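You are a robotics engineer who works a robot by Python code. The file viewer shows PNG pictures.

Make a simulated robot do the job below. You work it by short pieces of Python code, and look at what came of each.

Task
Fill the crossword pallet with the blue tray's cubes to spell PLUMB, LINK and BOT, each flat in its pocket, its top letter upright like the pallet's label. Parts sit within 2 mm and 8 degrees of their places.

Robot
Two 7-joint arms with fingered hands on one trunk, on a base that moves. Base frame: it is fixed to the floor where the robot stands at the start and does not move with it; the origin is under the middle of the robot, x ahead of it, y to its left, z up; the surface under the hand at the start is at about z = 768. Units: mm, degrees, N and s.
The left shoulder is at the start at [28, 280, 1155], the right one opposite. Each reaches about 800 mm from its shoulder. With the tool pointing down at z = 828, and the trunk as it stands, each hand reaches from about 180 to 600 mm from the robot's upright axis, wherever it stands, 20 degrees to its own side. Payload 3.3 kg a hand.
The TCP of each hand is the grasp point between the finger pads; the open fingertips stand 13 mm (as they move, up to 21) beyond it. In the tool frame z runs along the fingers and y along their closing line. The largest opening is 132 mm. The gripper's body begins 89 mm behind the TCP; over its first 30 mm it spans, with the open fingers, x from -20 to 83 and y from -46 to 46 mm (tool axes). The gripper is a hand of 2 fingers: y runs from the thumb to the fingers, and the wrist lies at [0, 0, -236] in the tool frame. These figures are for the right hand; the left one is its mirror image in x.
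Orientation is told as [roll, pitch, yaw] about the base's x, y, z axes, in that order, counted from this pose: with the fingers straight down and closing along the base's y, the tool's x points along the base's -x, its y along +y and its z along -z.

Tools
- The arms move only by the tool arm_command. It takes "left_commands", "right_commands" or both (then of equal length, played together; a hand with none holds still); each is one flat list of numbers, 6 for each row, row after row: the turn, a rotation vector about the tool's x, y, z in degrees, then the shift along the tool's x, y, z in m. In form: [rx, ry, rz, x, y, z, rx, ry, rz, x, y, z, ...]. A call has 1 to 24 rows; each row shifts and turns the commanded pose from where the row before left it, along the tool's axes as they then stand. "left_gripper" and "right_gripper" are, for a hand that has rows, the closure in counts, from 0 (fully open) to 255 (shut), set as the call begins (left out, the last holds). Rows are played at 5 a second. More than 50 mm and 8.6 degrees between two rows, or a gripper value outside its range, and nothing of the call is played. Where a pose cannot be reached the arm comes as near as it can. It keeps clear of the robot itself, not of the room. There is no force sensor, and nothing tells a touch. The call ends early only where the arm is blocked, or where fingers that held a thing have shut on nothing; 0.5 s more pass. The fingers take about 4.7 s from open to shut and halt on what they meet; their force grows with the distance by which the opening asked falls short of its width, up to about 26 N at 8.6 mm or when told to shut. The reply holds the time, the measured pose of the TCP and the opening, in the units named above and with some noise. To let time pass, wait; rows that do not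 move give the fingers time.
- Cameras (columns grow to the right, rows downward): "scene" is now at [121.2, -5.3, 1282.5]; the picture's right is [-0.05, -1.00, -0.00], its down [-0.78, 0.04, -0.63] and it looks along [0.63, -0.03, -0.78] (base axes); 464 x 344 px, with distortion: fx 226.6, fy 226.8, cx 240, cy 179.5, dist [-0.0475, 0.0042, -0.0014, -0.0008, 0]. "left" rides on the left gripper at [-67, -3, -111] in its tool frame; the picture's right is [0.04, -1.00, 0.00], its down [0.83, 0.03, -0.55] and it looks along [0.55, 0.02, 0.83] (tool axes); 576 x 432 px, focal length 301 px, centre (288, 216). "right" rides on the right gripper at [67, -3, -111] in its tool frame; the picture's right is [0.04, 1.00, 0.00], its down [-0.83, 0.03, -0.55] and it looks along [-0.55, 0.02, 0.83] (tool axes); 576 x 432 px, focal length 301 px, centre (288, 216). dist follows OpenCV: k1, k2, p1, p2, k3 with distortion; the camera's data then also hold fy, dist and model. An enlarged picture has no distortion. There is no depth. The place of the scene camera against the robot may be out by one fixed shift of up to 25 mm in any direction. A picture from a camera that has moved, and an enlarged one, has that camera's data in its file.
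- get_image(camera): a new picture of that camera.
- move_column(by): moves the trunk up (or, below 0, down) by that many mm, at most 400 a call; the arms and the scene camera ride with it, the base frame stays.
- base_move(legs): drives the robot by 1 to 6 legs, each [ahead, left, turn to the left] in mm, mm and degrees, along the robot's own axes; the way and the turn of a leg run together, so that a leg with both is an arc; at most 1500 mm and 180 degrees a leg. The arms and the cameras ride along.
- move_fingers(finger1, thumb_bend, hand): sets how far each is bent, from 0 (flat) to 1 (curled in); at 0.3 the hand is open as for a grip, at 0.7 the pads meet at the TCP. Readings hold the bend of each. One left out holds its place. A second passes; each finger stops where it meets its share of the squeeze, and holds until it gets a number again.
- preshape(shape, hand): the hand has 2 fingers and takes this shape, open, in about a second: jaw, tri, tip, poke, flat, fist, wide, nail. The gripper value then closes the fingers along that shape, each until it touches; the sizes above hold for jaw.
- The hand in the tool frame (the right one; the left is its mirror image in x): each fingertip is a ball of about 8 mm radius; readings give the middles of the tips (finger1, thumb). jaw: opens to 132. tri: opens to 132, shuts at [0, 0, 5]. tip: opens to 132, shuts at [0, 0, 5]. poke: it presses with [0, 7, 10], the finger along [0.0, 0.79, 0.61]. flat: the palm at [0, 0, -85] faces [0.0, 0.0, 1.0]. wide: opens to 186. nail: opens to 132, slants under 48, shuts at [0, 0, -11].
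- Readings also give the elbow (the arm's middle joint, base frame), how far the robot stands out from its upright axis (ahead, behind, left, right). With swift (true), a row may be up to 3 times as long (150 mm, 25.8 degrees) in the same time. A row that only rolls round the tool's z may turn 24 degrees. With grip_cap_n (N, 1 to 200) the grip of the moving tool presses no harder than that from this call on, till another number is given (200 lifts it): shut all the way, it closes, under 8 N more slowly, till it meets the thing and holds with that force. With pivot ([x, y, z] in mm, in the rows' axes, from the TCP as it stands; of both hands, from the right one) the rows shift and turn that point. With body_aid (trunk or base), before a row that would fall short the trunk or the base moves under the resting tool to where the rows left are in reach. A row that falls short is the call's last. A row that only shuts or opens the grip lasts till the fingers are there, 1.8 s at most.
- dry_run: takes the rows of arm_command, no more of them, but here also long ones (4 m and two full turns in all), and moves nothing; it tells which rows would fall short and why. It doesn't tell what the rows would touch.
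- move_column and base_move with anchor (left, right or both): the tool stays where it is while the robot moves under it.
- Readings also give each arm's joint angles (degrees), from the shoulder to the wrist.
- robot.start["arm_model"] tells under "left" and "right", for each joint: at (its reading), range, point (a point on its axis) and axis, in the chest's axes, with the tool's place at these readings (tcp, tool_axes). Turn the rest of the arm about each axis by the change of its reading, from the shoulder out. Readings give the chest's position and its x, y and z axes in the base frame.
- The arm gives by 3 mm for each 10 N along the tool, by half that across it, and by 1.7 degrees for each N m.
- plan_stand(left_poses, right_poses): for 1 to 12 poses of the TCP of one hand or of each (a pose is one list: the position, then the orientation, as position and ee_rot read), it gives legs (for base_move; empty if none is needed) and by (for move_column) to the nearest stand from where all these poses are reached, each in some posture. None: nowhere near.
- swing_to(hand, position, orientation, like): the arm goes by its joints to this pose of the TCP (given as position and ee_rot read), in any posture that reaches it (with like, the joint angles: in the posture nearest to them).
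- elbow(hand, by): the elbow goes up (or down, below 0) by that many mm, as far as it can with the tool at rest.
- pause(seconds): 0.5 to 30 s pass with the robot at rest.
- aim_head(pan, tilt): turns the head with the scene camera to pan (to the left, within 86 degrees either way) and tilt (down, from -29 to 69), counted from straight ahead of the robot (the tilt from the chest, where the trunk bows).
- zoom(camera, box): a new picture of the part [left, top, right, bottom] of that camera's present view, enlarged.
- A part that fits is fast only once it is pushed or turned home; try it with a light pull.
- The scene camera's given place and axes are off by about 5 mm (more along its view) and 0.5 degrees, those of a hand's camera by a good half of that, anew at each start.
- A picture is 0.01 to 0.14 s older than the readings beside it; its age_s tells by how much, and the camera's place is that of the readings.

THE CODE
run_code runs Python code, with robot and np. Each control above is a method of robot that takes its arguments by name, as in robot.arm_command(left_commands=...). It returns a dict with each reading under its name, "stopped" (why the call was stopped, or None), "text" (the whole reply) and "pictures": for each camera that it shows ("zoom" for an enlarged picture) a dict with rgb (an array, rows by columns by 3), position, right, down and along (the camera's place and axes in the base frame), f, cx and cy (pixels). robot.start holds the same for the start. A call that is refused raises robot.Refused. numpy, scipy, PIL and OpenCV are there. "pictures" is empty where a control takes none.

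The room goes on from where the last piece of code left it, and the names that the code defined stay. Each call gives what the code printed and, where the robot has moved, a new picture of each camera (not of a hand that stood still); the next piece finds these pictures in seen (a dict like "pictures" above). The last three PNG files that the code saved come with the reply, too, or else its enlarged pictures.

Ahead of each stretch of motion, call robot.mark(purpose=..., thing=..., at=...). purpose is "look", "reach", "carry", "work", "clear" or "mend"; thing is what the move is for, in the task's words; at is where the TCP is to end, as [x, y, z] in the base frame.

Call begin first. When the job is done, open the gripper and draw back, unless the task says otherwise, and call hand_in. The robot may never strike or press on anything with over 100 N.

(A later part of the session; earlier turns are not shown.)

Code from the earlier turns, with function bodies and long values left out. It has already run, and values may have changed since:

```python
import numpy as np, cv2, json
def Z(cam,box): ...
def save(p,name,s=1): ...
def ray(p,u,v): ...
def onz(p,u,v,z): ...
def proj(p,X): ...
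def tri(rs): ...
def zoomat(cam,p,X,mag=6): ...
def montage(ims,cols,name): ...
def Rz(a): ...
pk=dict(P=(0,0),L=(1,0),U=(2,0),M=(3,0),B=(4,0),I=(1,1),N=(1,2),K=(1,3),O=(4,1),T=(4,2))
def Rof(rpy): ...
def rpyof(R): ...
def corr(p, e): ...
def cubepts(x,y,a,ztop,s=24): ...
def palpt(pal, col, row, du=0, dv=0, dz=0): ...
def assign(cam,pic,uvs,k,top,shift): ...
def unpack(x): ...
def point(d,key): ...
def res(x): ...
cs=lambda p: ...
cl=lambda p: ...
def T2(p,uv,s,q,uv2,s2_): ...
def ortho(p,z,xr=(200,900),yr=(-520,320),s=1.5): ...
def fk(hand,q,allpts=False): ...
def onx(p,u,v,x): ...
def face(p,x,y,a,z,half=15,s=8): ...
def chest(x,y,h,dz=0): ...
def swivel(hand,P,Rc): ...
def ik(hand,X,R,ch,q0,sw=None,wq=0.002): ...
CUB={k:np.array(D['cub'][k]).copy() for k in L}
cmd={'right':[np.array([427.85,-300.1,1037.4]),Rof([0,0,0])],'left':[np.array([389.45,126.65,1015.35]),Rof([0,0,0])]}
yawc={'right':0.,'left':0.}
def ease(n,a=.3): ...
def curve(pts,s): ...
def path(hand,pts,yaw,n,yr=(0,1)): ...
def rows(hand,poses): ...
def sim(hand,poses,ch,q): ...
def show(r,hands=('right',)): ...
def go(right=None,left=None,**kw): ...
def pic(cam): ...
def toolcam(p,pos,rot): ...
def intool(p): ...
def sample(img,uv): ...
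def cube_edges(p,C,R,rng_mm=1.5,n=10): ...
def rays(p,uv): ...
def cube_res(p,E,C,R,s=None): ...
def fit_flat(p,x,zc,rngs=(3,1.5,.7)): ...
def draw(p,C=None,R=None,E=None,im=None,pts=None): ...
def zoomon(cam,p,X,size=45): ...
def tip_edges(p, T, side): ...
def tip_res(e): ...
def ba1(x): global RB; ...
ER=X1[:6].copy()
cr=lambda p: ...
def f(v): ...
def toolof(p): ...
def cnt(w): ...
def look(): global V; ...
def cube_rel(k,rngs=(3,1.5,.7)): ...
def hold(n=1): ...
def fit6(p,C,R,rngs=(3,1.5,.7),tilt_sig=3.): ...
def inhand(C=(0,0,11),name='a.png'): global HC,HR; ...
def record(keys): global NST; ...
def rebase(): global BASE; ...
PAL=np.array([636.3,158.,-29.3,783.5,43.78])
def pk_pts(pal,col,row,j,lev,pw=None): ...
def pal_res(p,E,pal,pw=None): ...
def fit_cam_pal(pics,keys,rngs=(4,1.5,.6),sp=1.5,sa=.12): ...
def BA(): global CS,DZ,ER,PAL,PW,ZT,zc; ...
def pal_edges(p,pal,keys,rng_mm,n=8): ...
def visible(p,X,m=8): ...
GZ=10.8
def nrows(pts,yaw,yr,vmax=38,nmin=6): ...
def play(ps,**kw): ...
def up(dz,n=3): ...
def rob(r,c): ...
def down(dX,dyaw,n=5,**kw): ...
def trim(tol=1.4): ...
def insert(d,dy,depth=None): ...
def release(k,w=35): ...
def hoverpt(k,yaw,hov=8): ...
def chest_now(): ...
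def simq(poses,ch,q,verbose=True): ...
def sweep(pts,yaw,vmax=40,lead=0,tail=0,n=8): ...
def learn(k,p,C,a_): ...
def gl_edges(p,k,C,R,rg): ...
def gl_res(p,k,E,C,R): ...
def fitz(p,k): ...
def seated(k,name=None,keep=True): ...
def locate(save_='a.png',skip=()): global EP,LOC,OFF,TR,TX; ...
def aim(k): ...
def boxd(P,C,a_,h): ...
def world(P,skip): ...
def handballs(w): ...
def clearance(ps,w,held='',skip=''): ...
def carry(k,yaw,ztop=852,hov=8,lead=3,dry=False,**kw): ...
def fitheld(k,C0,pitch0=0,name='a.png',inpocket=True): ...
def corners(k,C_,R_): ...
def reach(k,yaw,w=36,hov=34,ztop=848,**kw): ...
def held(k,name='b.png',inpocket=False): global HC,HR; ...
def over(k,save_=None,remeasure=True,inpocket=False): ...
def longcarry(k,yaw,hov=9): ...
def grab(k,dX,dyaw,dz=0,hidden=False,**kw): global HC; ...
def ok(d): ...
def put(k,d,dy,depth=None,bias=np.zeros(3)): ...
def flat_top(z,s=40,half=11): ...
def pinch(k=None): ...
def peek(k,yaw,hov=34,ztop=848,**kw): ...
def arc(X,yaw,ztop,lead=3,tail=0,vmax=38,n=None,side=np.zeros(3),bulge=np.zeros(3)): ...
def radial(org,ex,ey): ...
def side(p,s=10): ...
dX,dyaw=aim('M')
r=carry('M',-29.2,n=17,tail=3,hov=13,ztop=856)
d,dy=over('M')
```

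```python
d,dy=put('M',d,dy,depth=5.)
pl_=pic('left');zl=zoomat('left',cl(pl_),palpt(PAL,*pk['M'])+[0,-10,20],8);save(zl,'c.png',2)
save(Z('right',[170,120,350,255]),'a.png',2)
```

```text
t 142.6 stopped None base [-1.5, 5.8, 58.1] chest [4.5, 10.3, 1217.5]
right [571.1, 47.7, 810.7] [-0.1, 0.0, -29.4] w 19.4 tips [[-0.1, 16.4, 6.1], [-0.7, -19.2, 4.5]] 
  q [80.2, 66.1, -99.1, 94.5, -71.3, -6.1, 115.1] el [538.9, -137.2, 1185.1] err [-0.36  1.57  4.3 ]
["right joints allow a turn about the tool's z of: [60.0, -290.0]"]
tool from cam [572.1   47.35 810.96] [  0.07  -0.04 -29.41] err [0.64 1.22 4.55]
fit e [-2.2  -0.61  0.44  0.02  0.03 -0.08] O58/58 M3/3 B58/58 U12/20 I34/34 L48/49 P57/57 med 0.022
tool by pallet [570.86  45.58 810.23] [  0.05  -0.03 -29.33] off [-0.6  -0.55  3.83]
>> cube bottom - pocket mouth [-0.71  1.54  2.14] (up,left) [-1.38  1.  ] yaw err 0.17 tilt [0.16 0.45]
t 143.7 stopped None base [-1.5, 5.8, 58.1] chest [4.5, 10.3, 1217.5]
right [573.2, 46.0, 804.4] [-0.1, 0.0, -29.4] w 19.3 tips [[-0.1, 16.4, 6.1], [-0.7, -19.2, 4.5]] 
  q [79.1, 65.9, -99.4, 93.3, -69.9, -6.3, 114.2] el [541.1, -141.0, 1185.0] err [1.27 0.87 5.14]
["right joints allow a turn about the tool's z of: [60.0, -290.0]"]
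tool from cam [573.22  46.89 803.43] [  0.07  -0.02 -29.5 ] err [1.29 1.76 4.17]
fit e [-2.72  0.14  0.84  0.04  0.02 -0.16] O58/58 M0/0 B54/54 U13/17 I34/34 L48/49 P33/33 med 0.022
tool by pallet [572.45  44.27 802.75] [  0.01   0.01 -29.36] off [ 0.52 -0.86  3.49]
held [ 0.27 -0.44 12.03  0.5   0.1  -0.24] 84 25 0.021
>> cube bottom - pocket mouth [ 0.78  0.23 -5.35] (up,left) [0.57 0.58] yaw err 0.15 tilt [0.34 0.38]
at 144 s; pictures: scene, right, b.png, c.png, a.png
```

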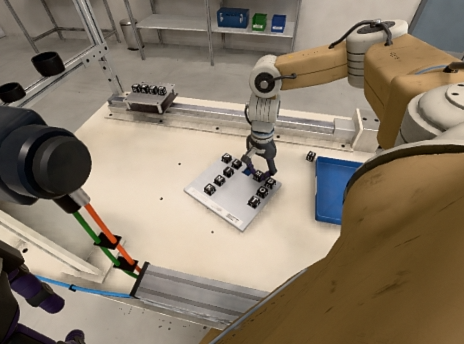

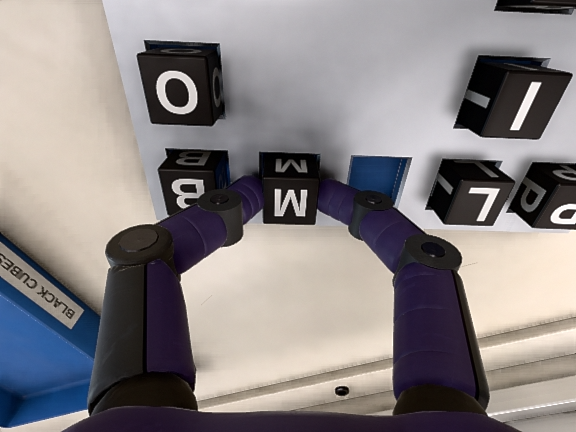

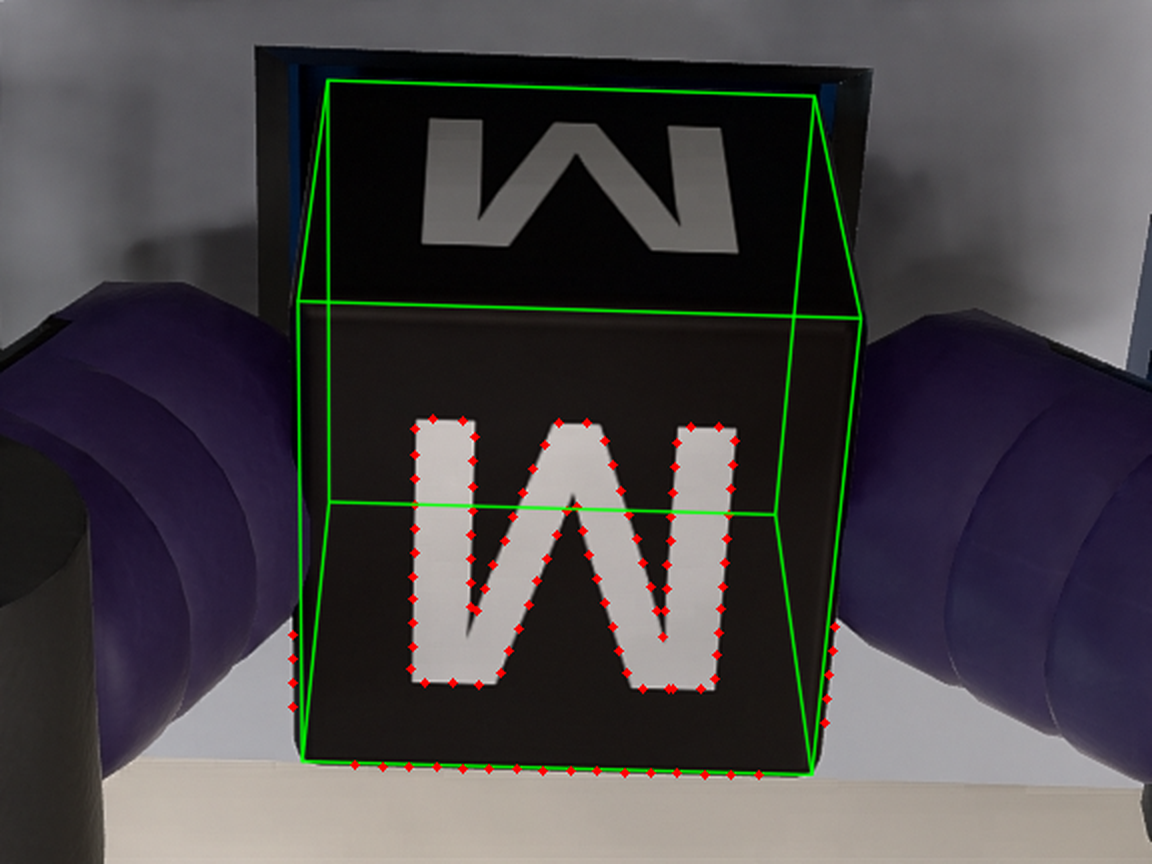

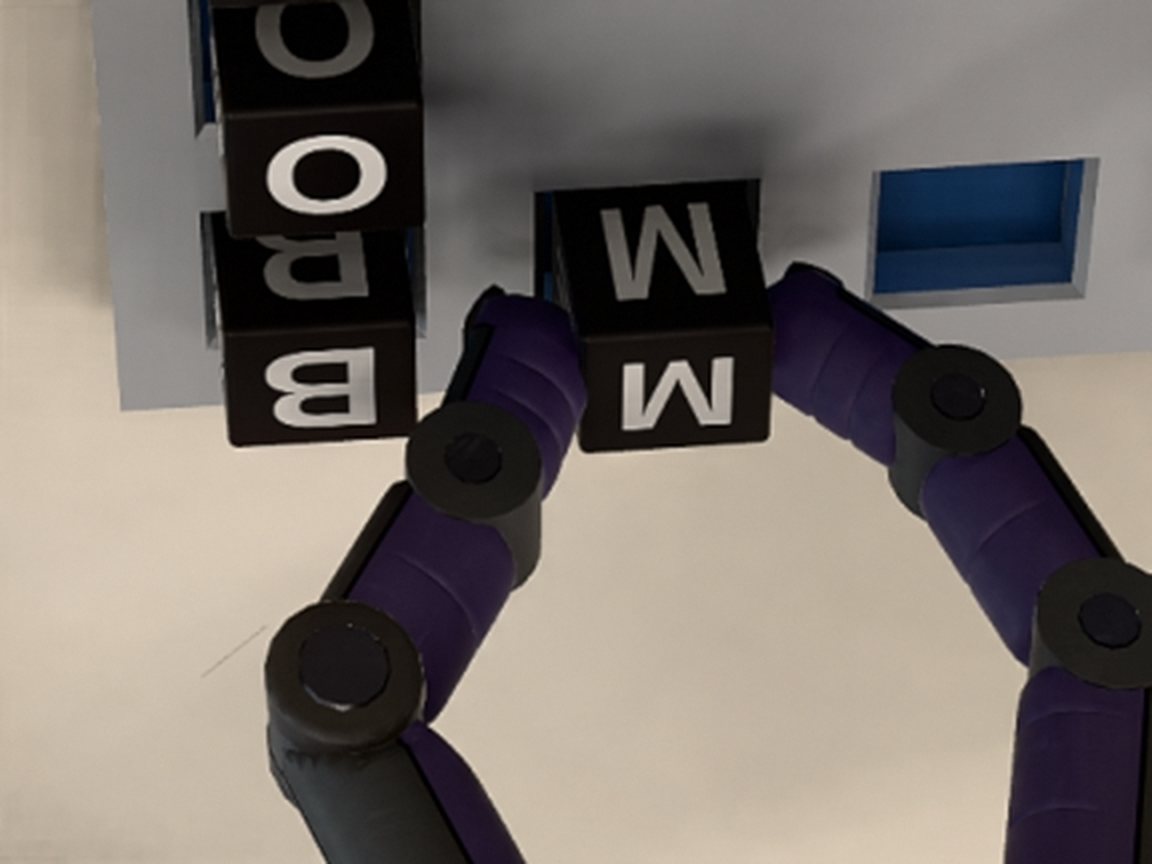

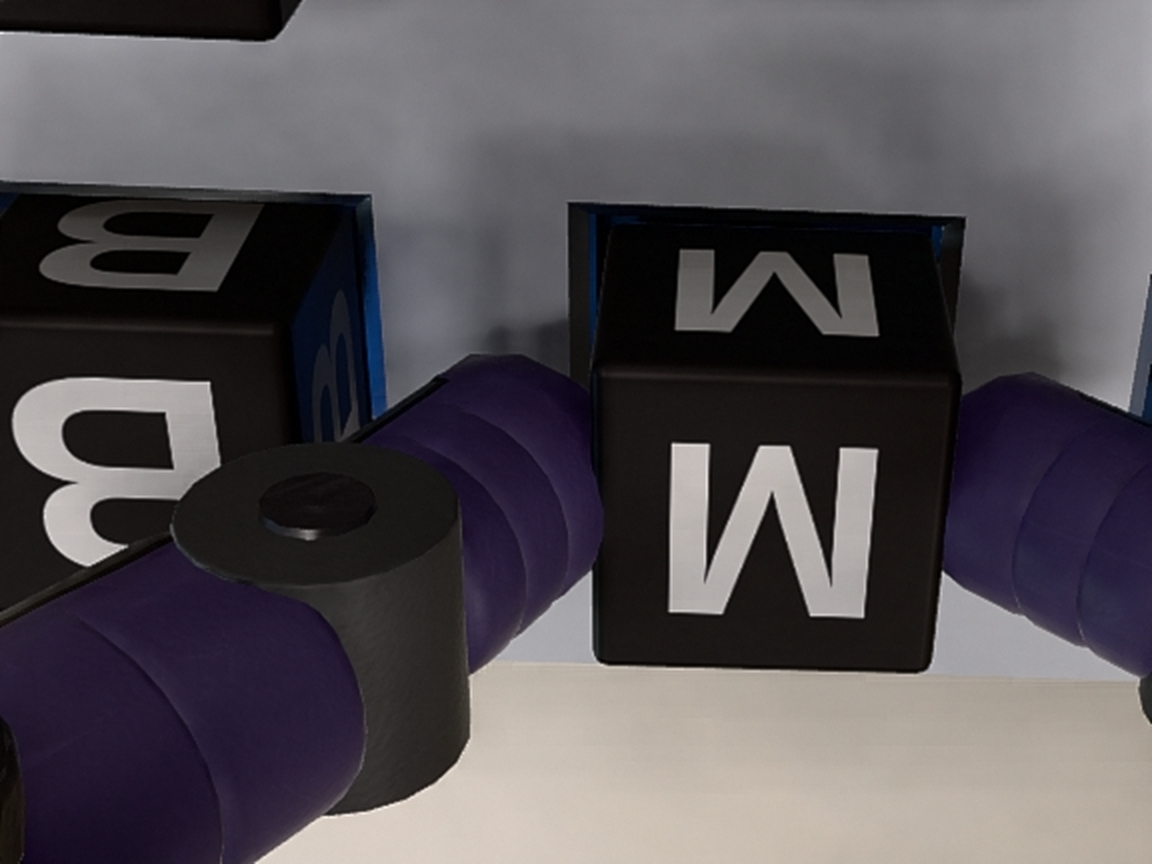

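```python
release('M',28);locate(None);HC=HC+[0,0,2.8];held('M','a.png',True);corners('M',HC,HR)
pl_=pic('left');zl=zoomat('left',cl(pl_),palpt(PAL,*pk['M'])+[0,-10,20],8);save(zl,'c.png',2)
```

```text
t 145.0 stopped None base [-1.5, 5.8, 58.1] chest [4.5, 10.3, 1217.5]
right [572.8, 46.0, 804.6] [-0.1, 0.0, -29.4] w 27.8 tips [[0.6, 22.1, 5.0], [-0.2, -22.2, 5.1]] 
  q [79.1, 65.9, -99.3, 93.5, -69.9, -6.3, 114.3] el [541.1, -141.0, 1185.0] err [0.87 0.87 5.34]
["right joints allow a turn about the tool's z of: [60.0, -290.0]"]
tool from cam [572.76  46.91 803.54] [  0.1   -0.03 -29.5 ] err [0.83 1.78 4.28]
fit e [-2.73  0.16  0.87  0.04  0.05 -0.14] O58/58 B46/47 U9/14 I34/34 L48/49 P36/36 med 0.024
tool by pallet [572.02  44.32 802.85] [  0.05   0.01 -29.36] off [ 0.1  -0.81  3.59]
M seated offset [-0.1   0.08 -0.32  0.13] 84 / 85 0.03
held [ 0.38 -0.95 15.7   0.1   0.14 -0.25] 84 23 0.021
corners in pocket frame (up,left,z)
 [[ 12.47  12.46  15.82]
 [ 12.54 -12.32  15.84]
 [-12.24 -12.39  15.9 ]
 [-12.31  12.39  15.88]
 [ 12.41  12.44  -8.96]
 [ 12.47 -12.34  -8.94]
 [-12.31 -12.41  -8.88]
 [-12.37  12.37  -8.9 ]] 
tips [ 0.47  0.96 14.87]
at 145 s; pictures: scene, right, b.png, a.png, c.png
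```

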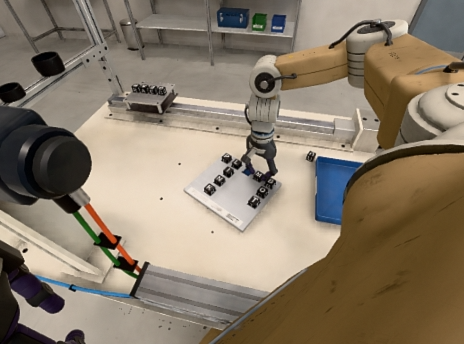

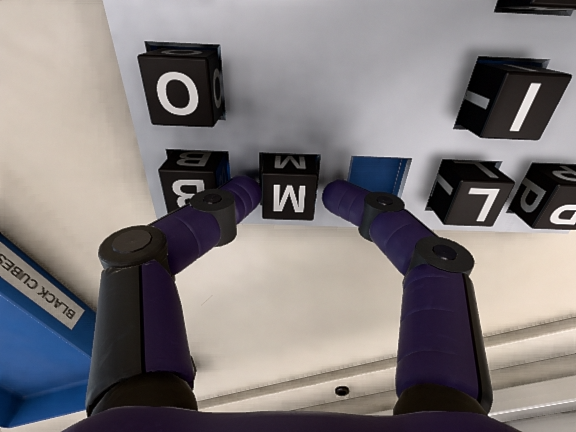

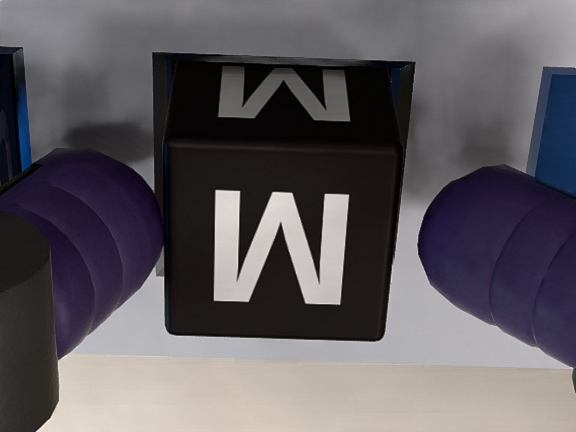

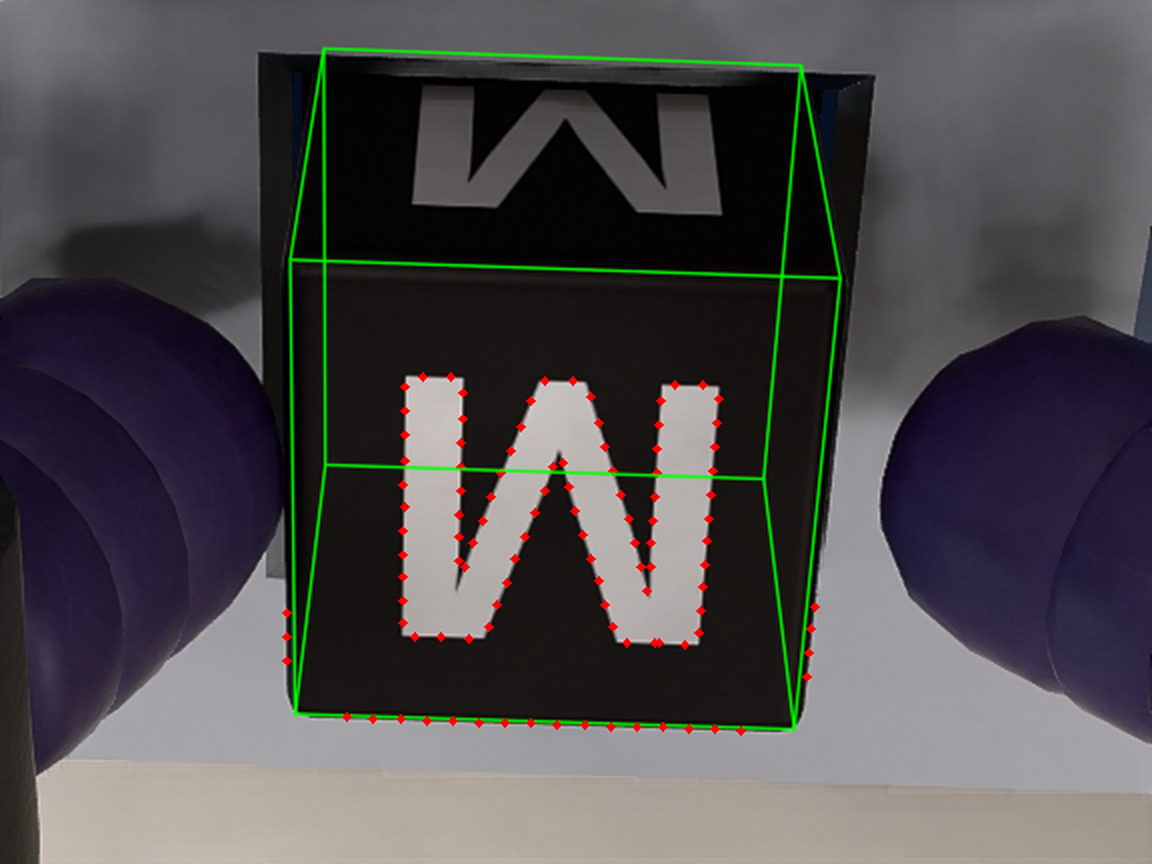

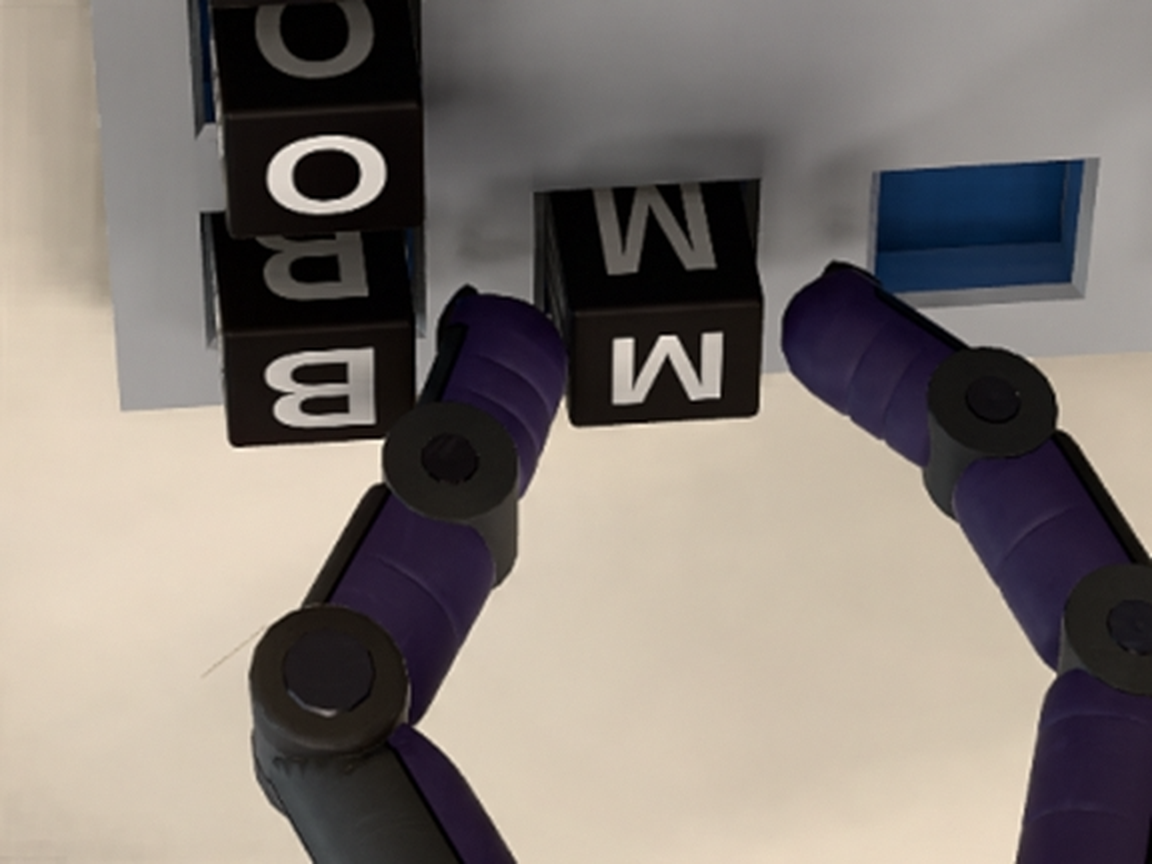

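```python
OFFM=np.array([0,1.3,4.3])
r=reach('U',CUB['U'][2]-90,w=28,ztop=848,n=15)
dX,dyaw=aim('U')
```

```text
15 rows, lead 2 {'f-M': -0.1, 'f-B': 0.6, 'f-U': 17.0, 'f-tray3': 22.5}
t 148.5 stopped None base [-1.5, 5.8, 58.1] chest [4.7, 9.0, 1217.3]
right [698.4, -128.8, 824.7] [0.0, 0.0, 63.3] w 29.2 tips [[0.6, 22.1, 5.0], [-0.2, -23.5, 5.4]] 
  q [81.7, 82.0, -103.0, 64.8, -68.9, 8.0, -20.9] el [524.4, -219.0, 1201.1] err [1.28 0.74 4.4 ]
["right joints allow a turn about the tool's z of: [190.0, -150.0]"]
tool from cam [ 697.74 -127.79  826.  ] [ 0.12  0.   63.3 ] err [0.62 1.75 5.7 ]
U cube [ 698.49 -127.44  780.96  153.64] (np.float64(24.96), 0.029, 60, 60) move [  0.75   0.35 -34.25] turn 0.34
at 148 s; pictures: scene, right, a.png
```

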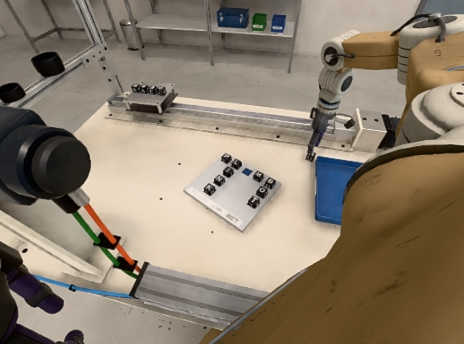

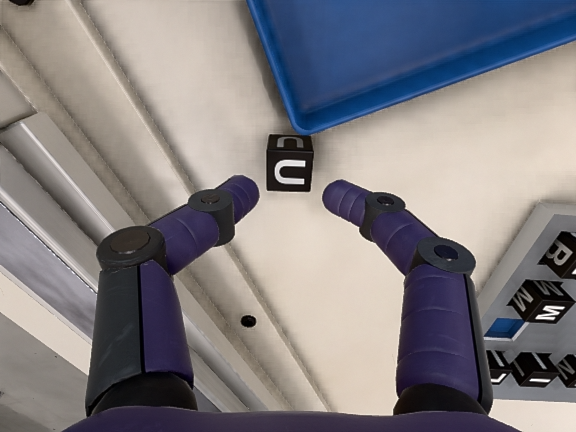

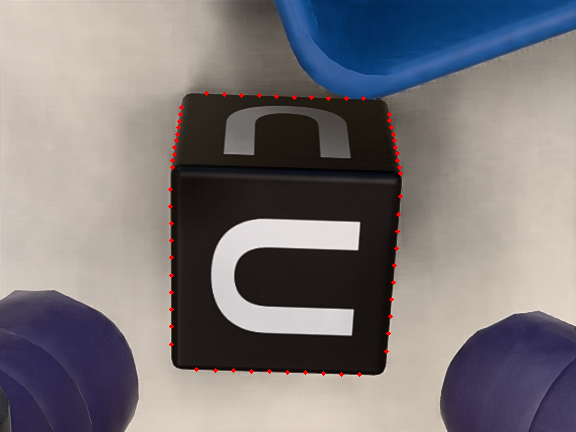

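```python
OFFM=np.array([.4,1.2,4.8])
grab('U',dX,dyaw,dz=.5,hidden=True,right_gripper=cnt(36))
assert np.abs(HC-[0,-.3,GZ]).max()<2.6
pinch('U');OFF=np.array([-.6,-1.4,2.8])
r=longcarry('U',241.1,hov=10);d,dy=over('U')
```

```text
t 150.1 stopped None base [-1.5, 5.8, 58.1] chest [4.9, 9.2, 1217.8]
right [698.4, -129.2, 791.2] [0.1, 0.1, 63.2] w 36.8 tips [[0.4, 26.5, 5.4], [0.4, -26.9, 4.3]] 
  q [79.8, 78.7, -111.8, 62.3, -59.1, 12.5, -17.6] el [528.7, -204.4, 1190.1] err [ 0.31 -0.03  4.47]
["right joints allow a turn about the tool's z of: [200.0, -160.0]"]
held [ 0.07 -0.65 10.61  0.11  0.21 -0.6 ] 61 28 0.015
t 151.3 stopped None base [-1.5, 5.8, 58.1] chest [4.9, 9.2, 1217.8]
right [698.4, -129.4, 791.2] [0.0, 0.0, 63.2] w 21.5 tips [[-0.2, 18.7, 5.2], [-0.3, -18.4, 4.0]] 
  q [79.8, 78.7, -111.8, 62.4, -59.1, 12.5, -17.6] el [528.7, -204.4, 1190.1] err [ 0.31 -0.23  4.47]
["right joints allow a turn about the tool's z of: [200.0, -160.0]"]
held [-0.4   0.67 10.05  0.02  0.43 -0.19] 61 27 0.013
t 152.5 stopped None base [-1.5, 5.8, 58.1] chest [4.8, 9.1, 1217.8]
right [700.0, -129.5, 829.5] [0.0, 0.0, 63.2] w 21.5 tips [[-0.2, 18.7, 5.2], [-0.3, -18.4, 4.0]] 
  q [87.1, 81.9, -108.6, 64.9, -68.9, 8.8, -20.5] el [526.9, -216.1, 1205.5] err [ 1.91 -0.33  3.5 ]
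["right joints allow a turn about the tool's z of: [190.0, -150.0]"]
held [-0.47  0.68 10.13  0.07  0.3  -0.15] 61 75 0.015
23 {'c-tray0': 9.0, 'c-tray3': 9.0, 'c-L': 16.0, 'c-M': 16.6}
t 157.6 stopped None base [-1.5, 5.8, 58.1] chest [5.4, 9.9, 1219.9]
right [596.2, 83.5, 815.5] [0.1, -0.2, -119.3] w 21.5 tips [[-0.2, 18.7, 5.2], [-0.3, -18.4, 4.0]] 
  q [93.0, 56.4, -118.3, 83.6, -63.6, 3.7, -154.8] el [538.4, -88.5, 1216.1] err [ 3.47 -0.47  2.1 ]
["right joints allow a turn about the tool's z of: [330.0, -20.0]"]
tool from cam [595.16  83.73 816.63] [   0.18   -0.19 -119.36] err [ 2.42 -0.24  3.23]
fit e [-1.17  1.7   1.84  0.13  0.    0.03] L49/49 I34/34 U10/10 N75/75 M84/84 K0/0 B77/77 O58/58 T0/0 med 0.023
tool by pallet [593.13  82.32 815.87] [   0.19   -0.05 -119.38] off [ 0.4  -1.64  2.48]
held [-0.48  0.69 10.13  0.05  0.29 -0.16] 61 54 0.028
>> cube bottom - pocket mouth [ 1.07 -0.25  9.67] (up,left) [1.06 0.31] yaw err 0.05 tilt [-0.23 -0.14]
at 158 s; pictures: scene, right, c.png, b.png
```

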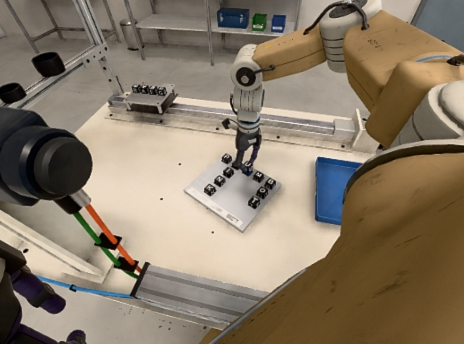

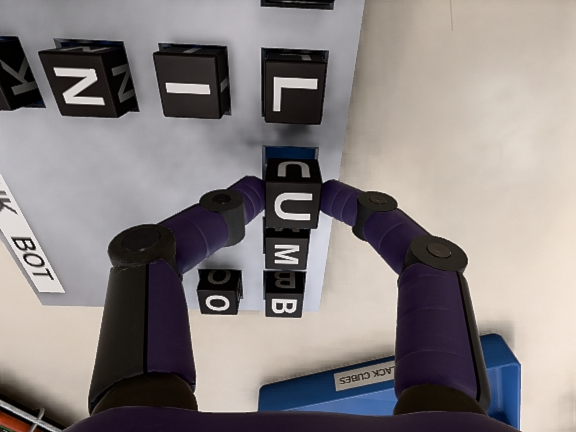

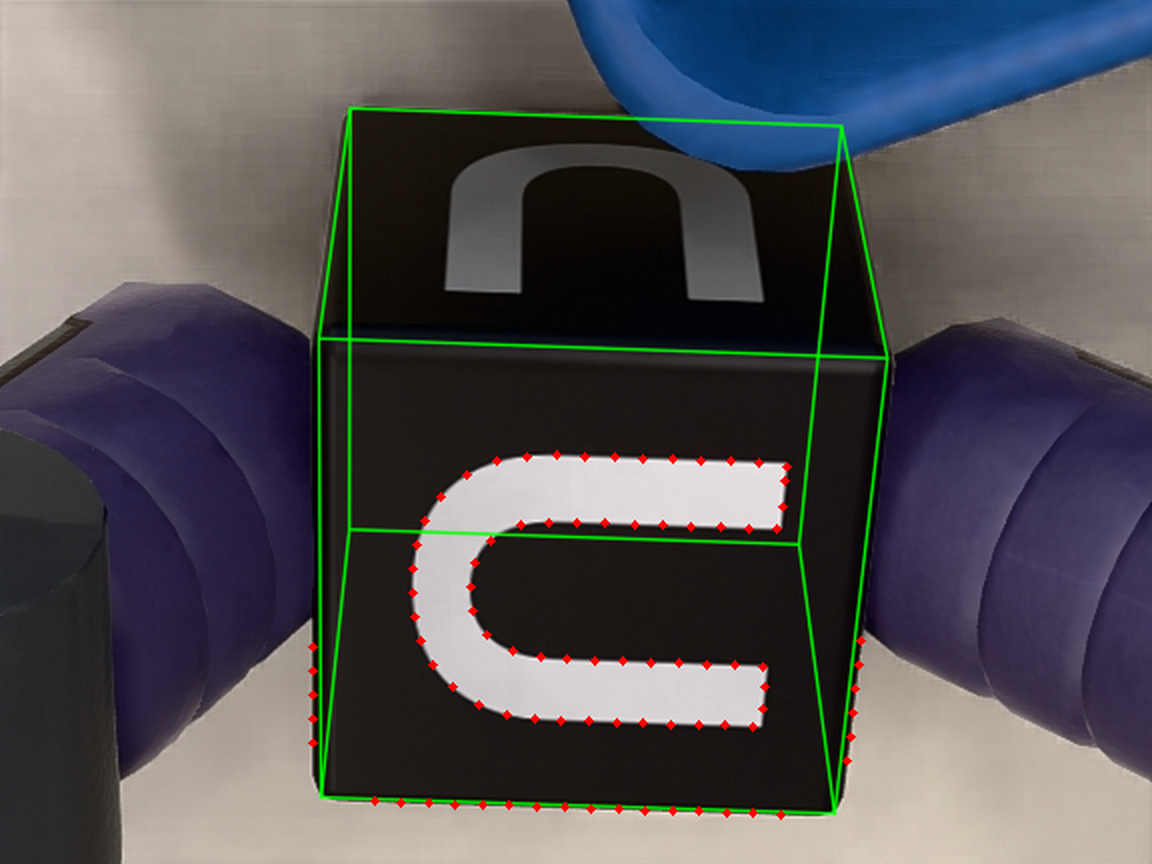

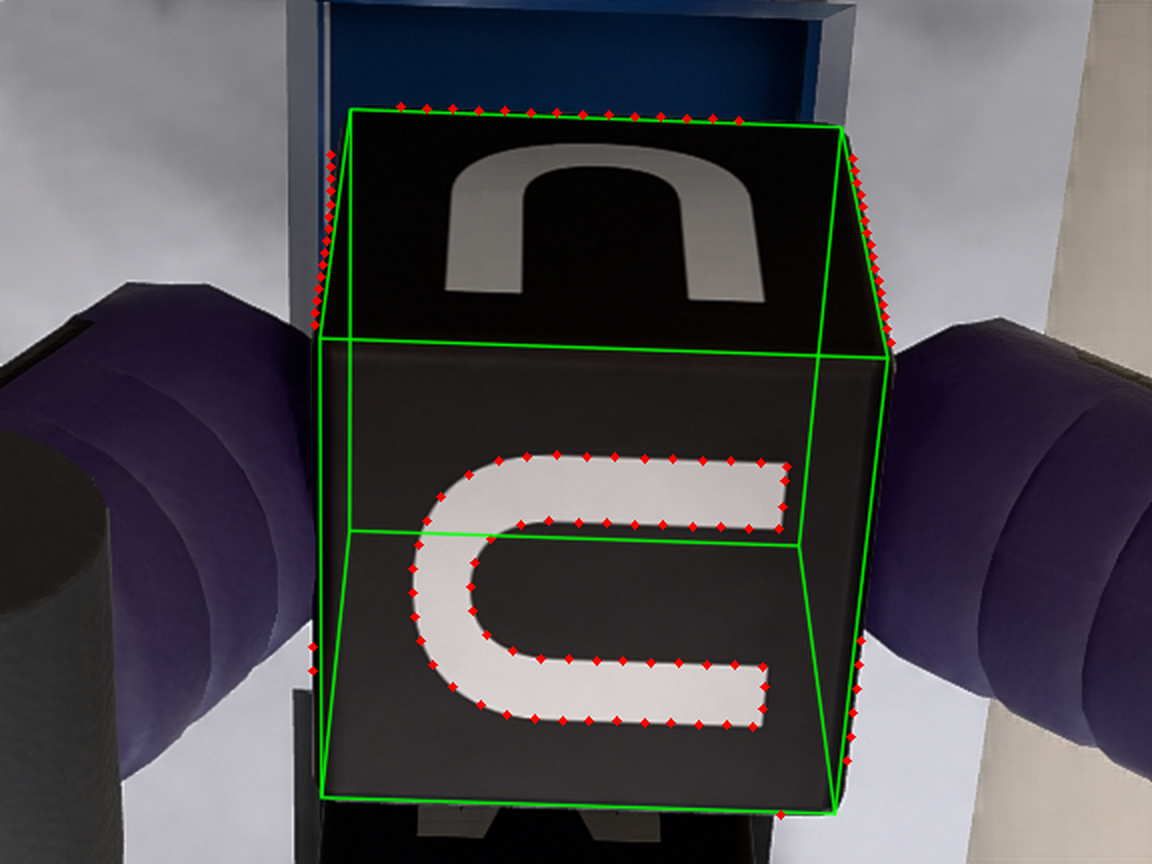

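```python
d,dy=put('U',d*[.6,.6,1],dy)
A=cmd['right'][0]
out=sweep([A+[0,0,60],A+[-5,-5,110],np.array([570,45,935.])],yawc['right'],n=10)
print(robot.dry_run(right_commands=rows('right',out)[0])['text'])
```

```text
t 158.4 stopped None base [-1.5, 5.8, 58.1] chest [5.4, 9.9, 1219.9]
right [596.1, 85.9, 810.9] [0.1, -0.2, -119.4] w 21.5 tips [[-0.2, 18.7, 5.2], [-0.3, -18.4, 4.0]] 
  q [91.8, 55.9, -118.4, 82.8, -62.5, 3.5, -154.8] el [540.4, -88.1, 1209.0] err [3.82 1.83 5.37]
["right joints allow a turn about the tool's z of: [340.0, -20.0]"]
tool from cam [594.24  83.9  808.27] [   0.16   -0.13 -119.48] err [ 1.96 -0.17  2.74]
fit e [-0.89  1.75  0.5   0.07  0.04 -0.03] L49/49 I34/34 U4/5 N75/75 M84/84 B77/77 O58/58 T0/0 med 0.022
tool by pallet [592.81  82.84 808.74] [   0.18   -0.06 -119.43] off [ 0.53 -1.23  3.21]
>> cube bottom - pocket mouth [0.74 0.26 2.54] (up,left) [0.52 0.59] yaw err -0.0 tilt [-0.22 -0.14]
t 159.5 stopped None base [-1.5, 5.8, 58.1] chest [5.5, 9.9, 1219.9]
right [592.4, 84.8, 798.5] [0.1, -0.2, -119.3] w 21.5 tips [[-0.2, 18.7, 5.2], [-0.3, -18.4, 4.0]] 
  q [90.2, 55.2, -118.5, 81.9, -61.0, 3.2, -154.9] el [537.5, -83.2, 1206.0] err [0.6  0.9  3.51]
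["right joints allow a turn about the tool's z of: [340.0, -20.0]"]
tool from cam [593.38  83.84 798.33] [   0.21   -0.27 -119.5 ] err [ 1.58 -0.06  3.34]
fit e [-1.58  1.71  0.79  0.15  0.04 -0.09] L49/49 I34/34 U0/0 N75/75 M84/84 B77/77 O58/58 T0/0 med 0.023
tool by pallet [591.34  83.13 798.44] [   0.19   -0.12 -119.4 ] off [-0.46 -0.77  3.45]
held [-0.36  0.67  9.99  0.07  0.45 -0.15] 61 27 0.014
>> cube bottom - pocket mouth [-0.68  0.68 -7.62] (up,left) [-0.92  0.26] yaw err 0.01 tilt [-0.27 -0.23]
every row is in reach
right fingertips at the last pose, as now bent (base frame): [[588.0, 37.0, 934.0], [556.0, 55.0, 935.0]]
at 160 s; pictures: scene, right, b.png
```

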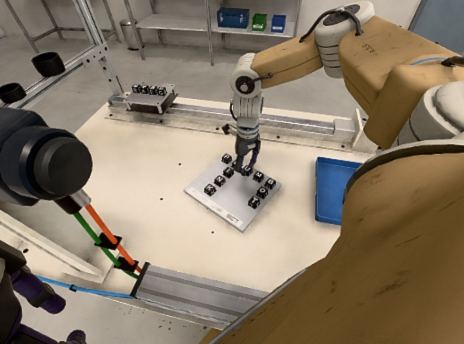

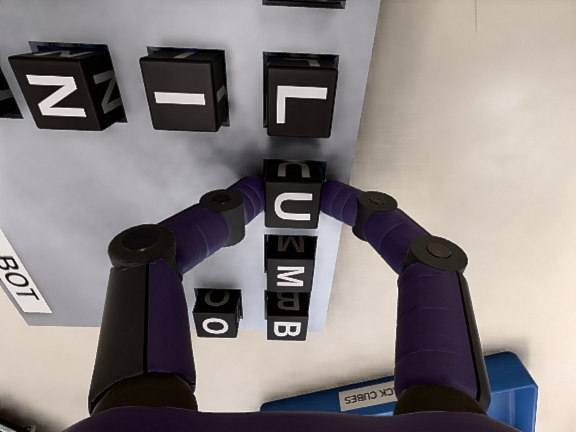

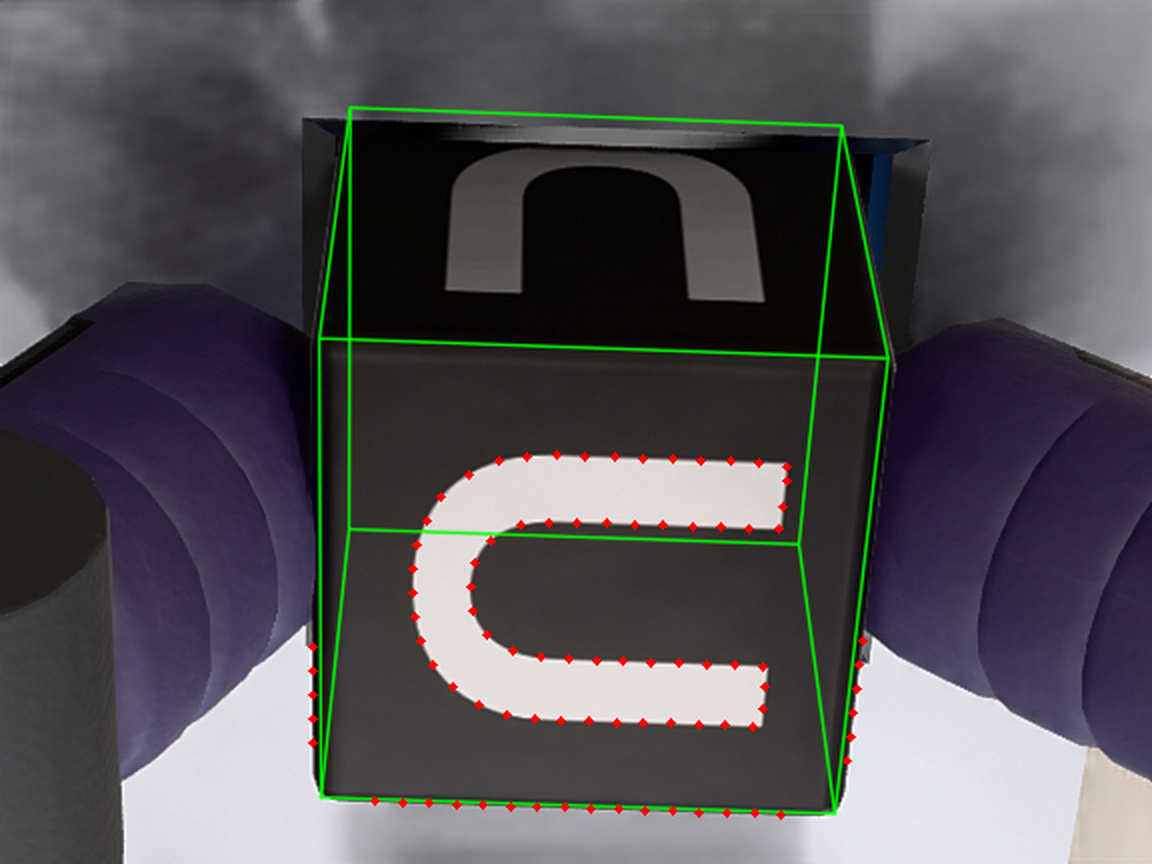

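```python
release('U');locate(None);held('U','a.png',True);corners('U',HC,HR)
A=cmd['right'][0]
out=sweep([A+[0,0,60],A+[-3,8,115],np.array([575,125,950.])],yawc['right'],n=12)
t=robot.dry_run(right_commands=rows('right',out)[0])['text'];assert 'every row is in reach' in t,t
robot.mark(purpose='clear',thing='crossword pallet',at=[575.,125.,953.])
r=go(out,right_gripper=cnt(105))
locate(None)
def topview(p,z,s=4):
    us=np.arange(35,-185,-1/s);ls=np.arange(35,-210,-1/s);U_,L_=np.meshgrid(us,ls,indexing='ij')
    uv=proj(p,np.stack([U_.ravel(),L_.ravel(),0*U_.ravel()],1)@Rz(PAL[2]).T+[PAL[0],PAL[1],z]).astype(np.float32)
    return cv2.remap(p['rgb'],uv[:,0].reshape(U_.shape),uv[:,1].reshape(U_.shape),cv2.INTER_CUBIC)
cen=palpt(PAL,2,1.6)
sN=pic('scene');lN=pic('left')
save(zoomat('scene',cs(sN),cen,4),'a.png',2.5)
save(zoomat('left',cl(lN),cen,3.6)['rgb'][::-1,::-1].copy(),'b.png',2)
save(topview(corr(zoomat('right',cr(V),cen,1.7),ER+EP),800.2),'c.png')
```

```text
t 160.5 stopped None base [-1.5, 5.8, 58.1] chest [5.4, 9.9, 1219.9]
right [592.5, 84.8, 798.7] [0.1, -0.1, -119.4] w 35.1 tips [[-0.3, 26.1, 4.7], [0.6, -26.3, 5.0]] 
  q [90.2, 55.3, -118.5, 82.0, -61.0, 3.1, -154.9] el [537.5, -83.2, 1206.0] err [0.7  0.9  3.71]
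["right joints allow a turn about the tool's z of: [340.0, -20.0]"]
tool from cam [593.37  83.81 798.49] [   0.2    -0.23 -119.51] err [ 1.57 -0.08  3.5 ]
fit e [-1.65  1.74  0.79  0.16  0.05 -0.09] L49/49 I34/34 N75/75 M84/84 B77/77 O58/58 T0/0 med 0.022
tool by pallet [591.28  83.12 798.61] [   0.18   -0.08 -119.41] off [-0.52 -0.78  3.62]
U seated offset [-0.72  0.65 -0.3   0.19] 61 / 61 0.031
held [-0.35  0.73 11.22  0.13  0.38 -0.29] 61 29 0.015
corners in pocket frame (up,left,z)
 [[ 11.47 -12.26  16.05]
 [-13.31 -12.32  16.03]
 [-13.37  12.46  16.16]
 [ 11.41  12.52  16.18]
 [ 11.5  -12.13  -8.73]
 [-13.28 -12.19  -8.75]
 [-13.35  12.59  -8.62]
 [ 11.43  12.65  -8.6 ]] 
tips [-1.69  0.53 10.63]
t 163.5 stopped None base [-1.5, 5.8, 58.1] chest [5.1, 10.2, 1219.5]
right [577.7, 126.9, 954.2] [0.1, -0.2, -119.4] w 104.2 tips [[-0.3, 60.4, 5.5], [0.1, -61.0, 5.2]] 
  q [118.8, 49.4, -126.4, 89.6, -75.5, 17.4, -145.8] el [525.8, -68.7, 1300.3] err [2.7 1.9 4.2]
["right joints allow a turn about the tool's z of: [320.0, -30.0]"]
tool from cam [577.31 126.38 954.57] [   0.17   -0.22 -119.54] err [2.31 1.38 4.57]
fit e [-1.78  1.12  3.64 -0.03  0.17 -0.07] P63/63 I34/34 L49/49 N75/75 K60/60 U61/61 M84/84 O58/58 B77/77 T52/52 med 0.04
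tool by pallet [574.7  124.33 952.2 ] [   0.27   -0.25 -119.39] off [-0.3  -0.67  2.2 ]
at 164 s; pictures: scene, right, a.png, b.png, c.png
```

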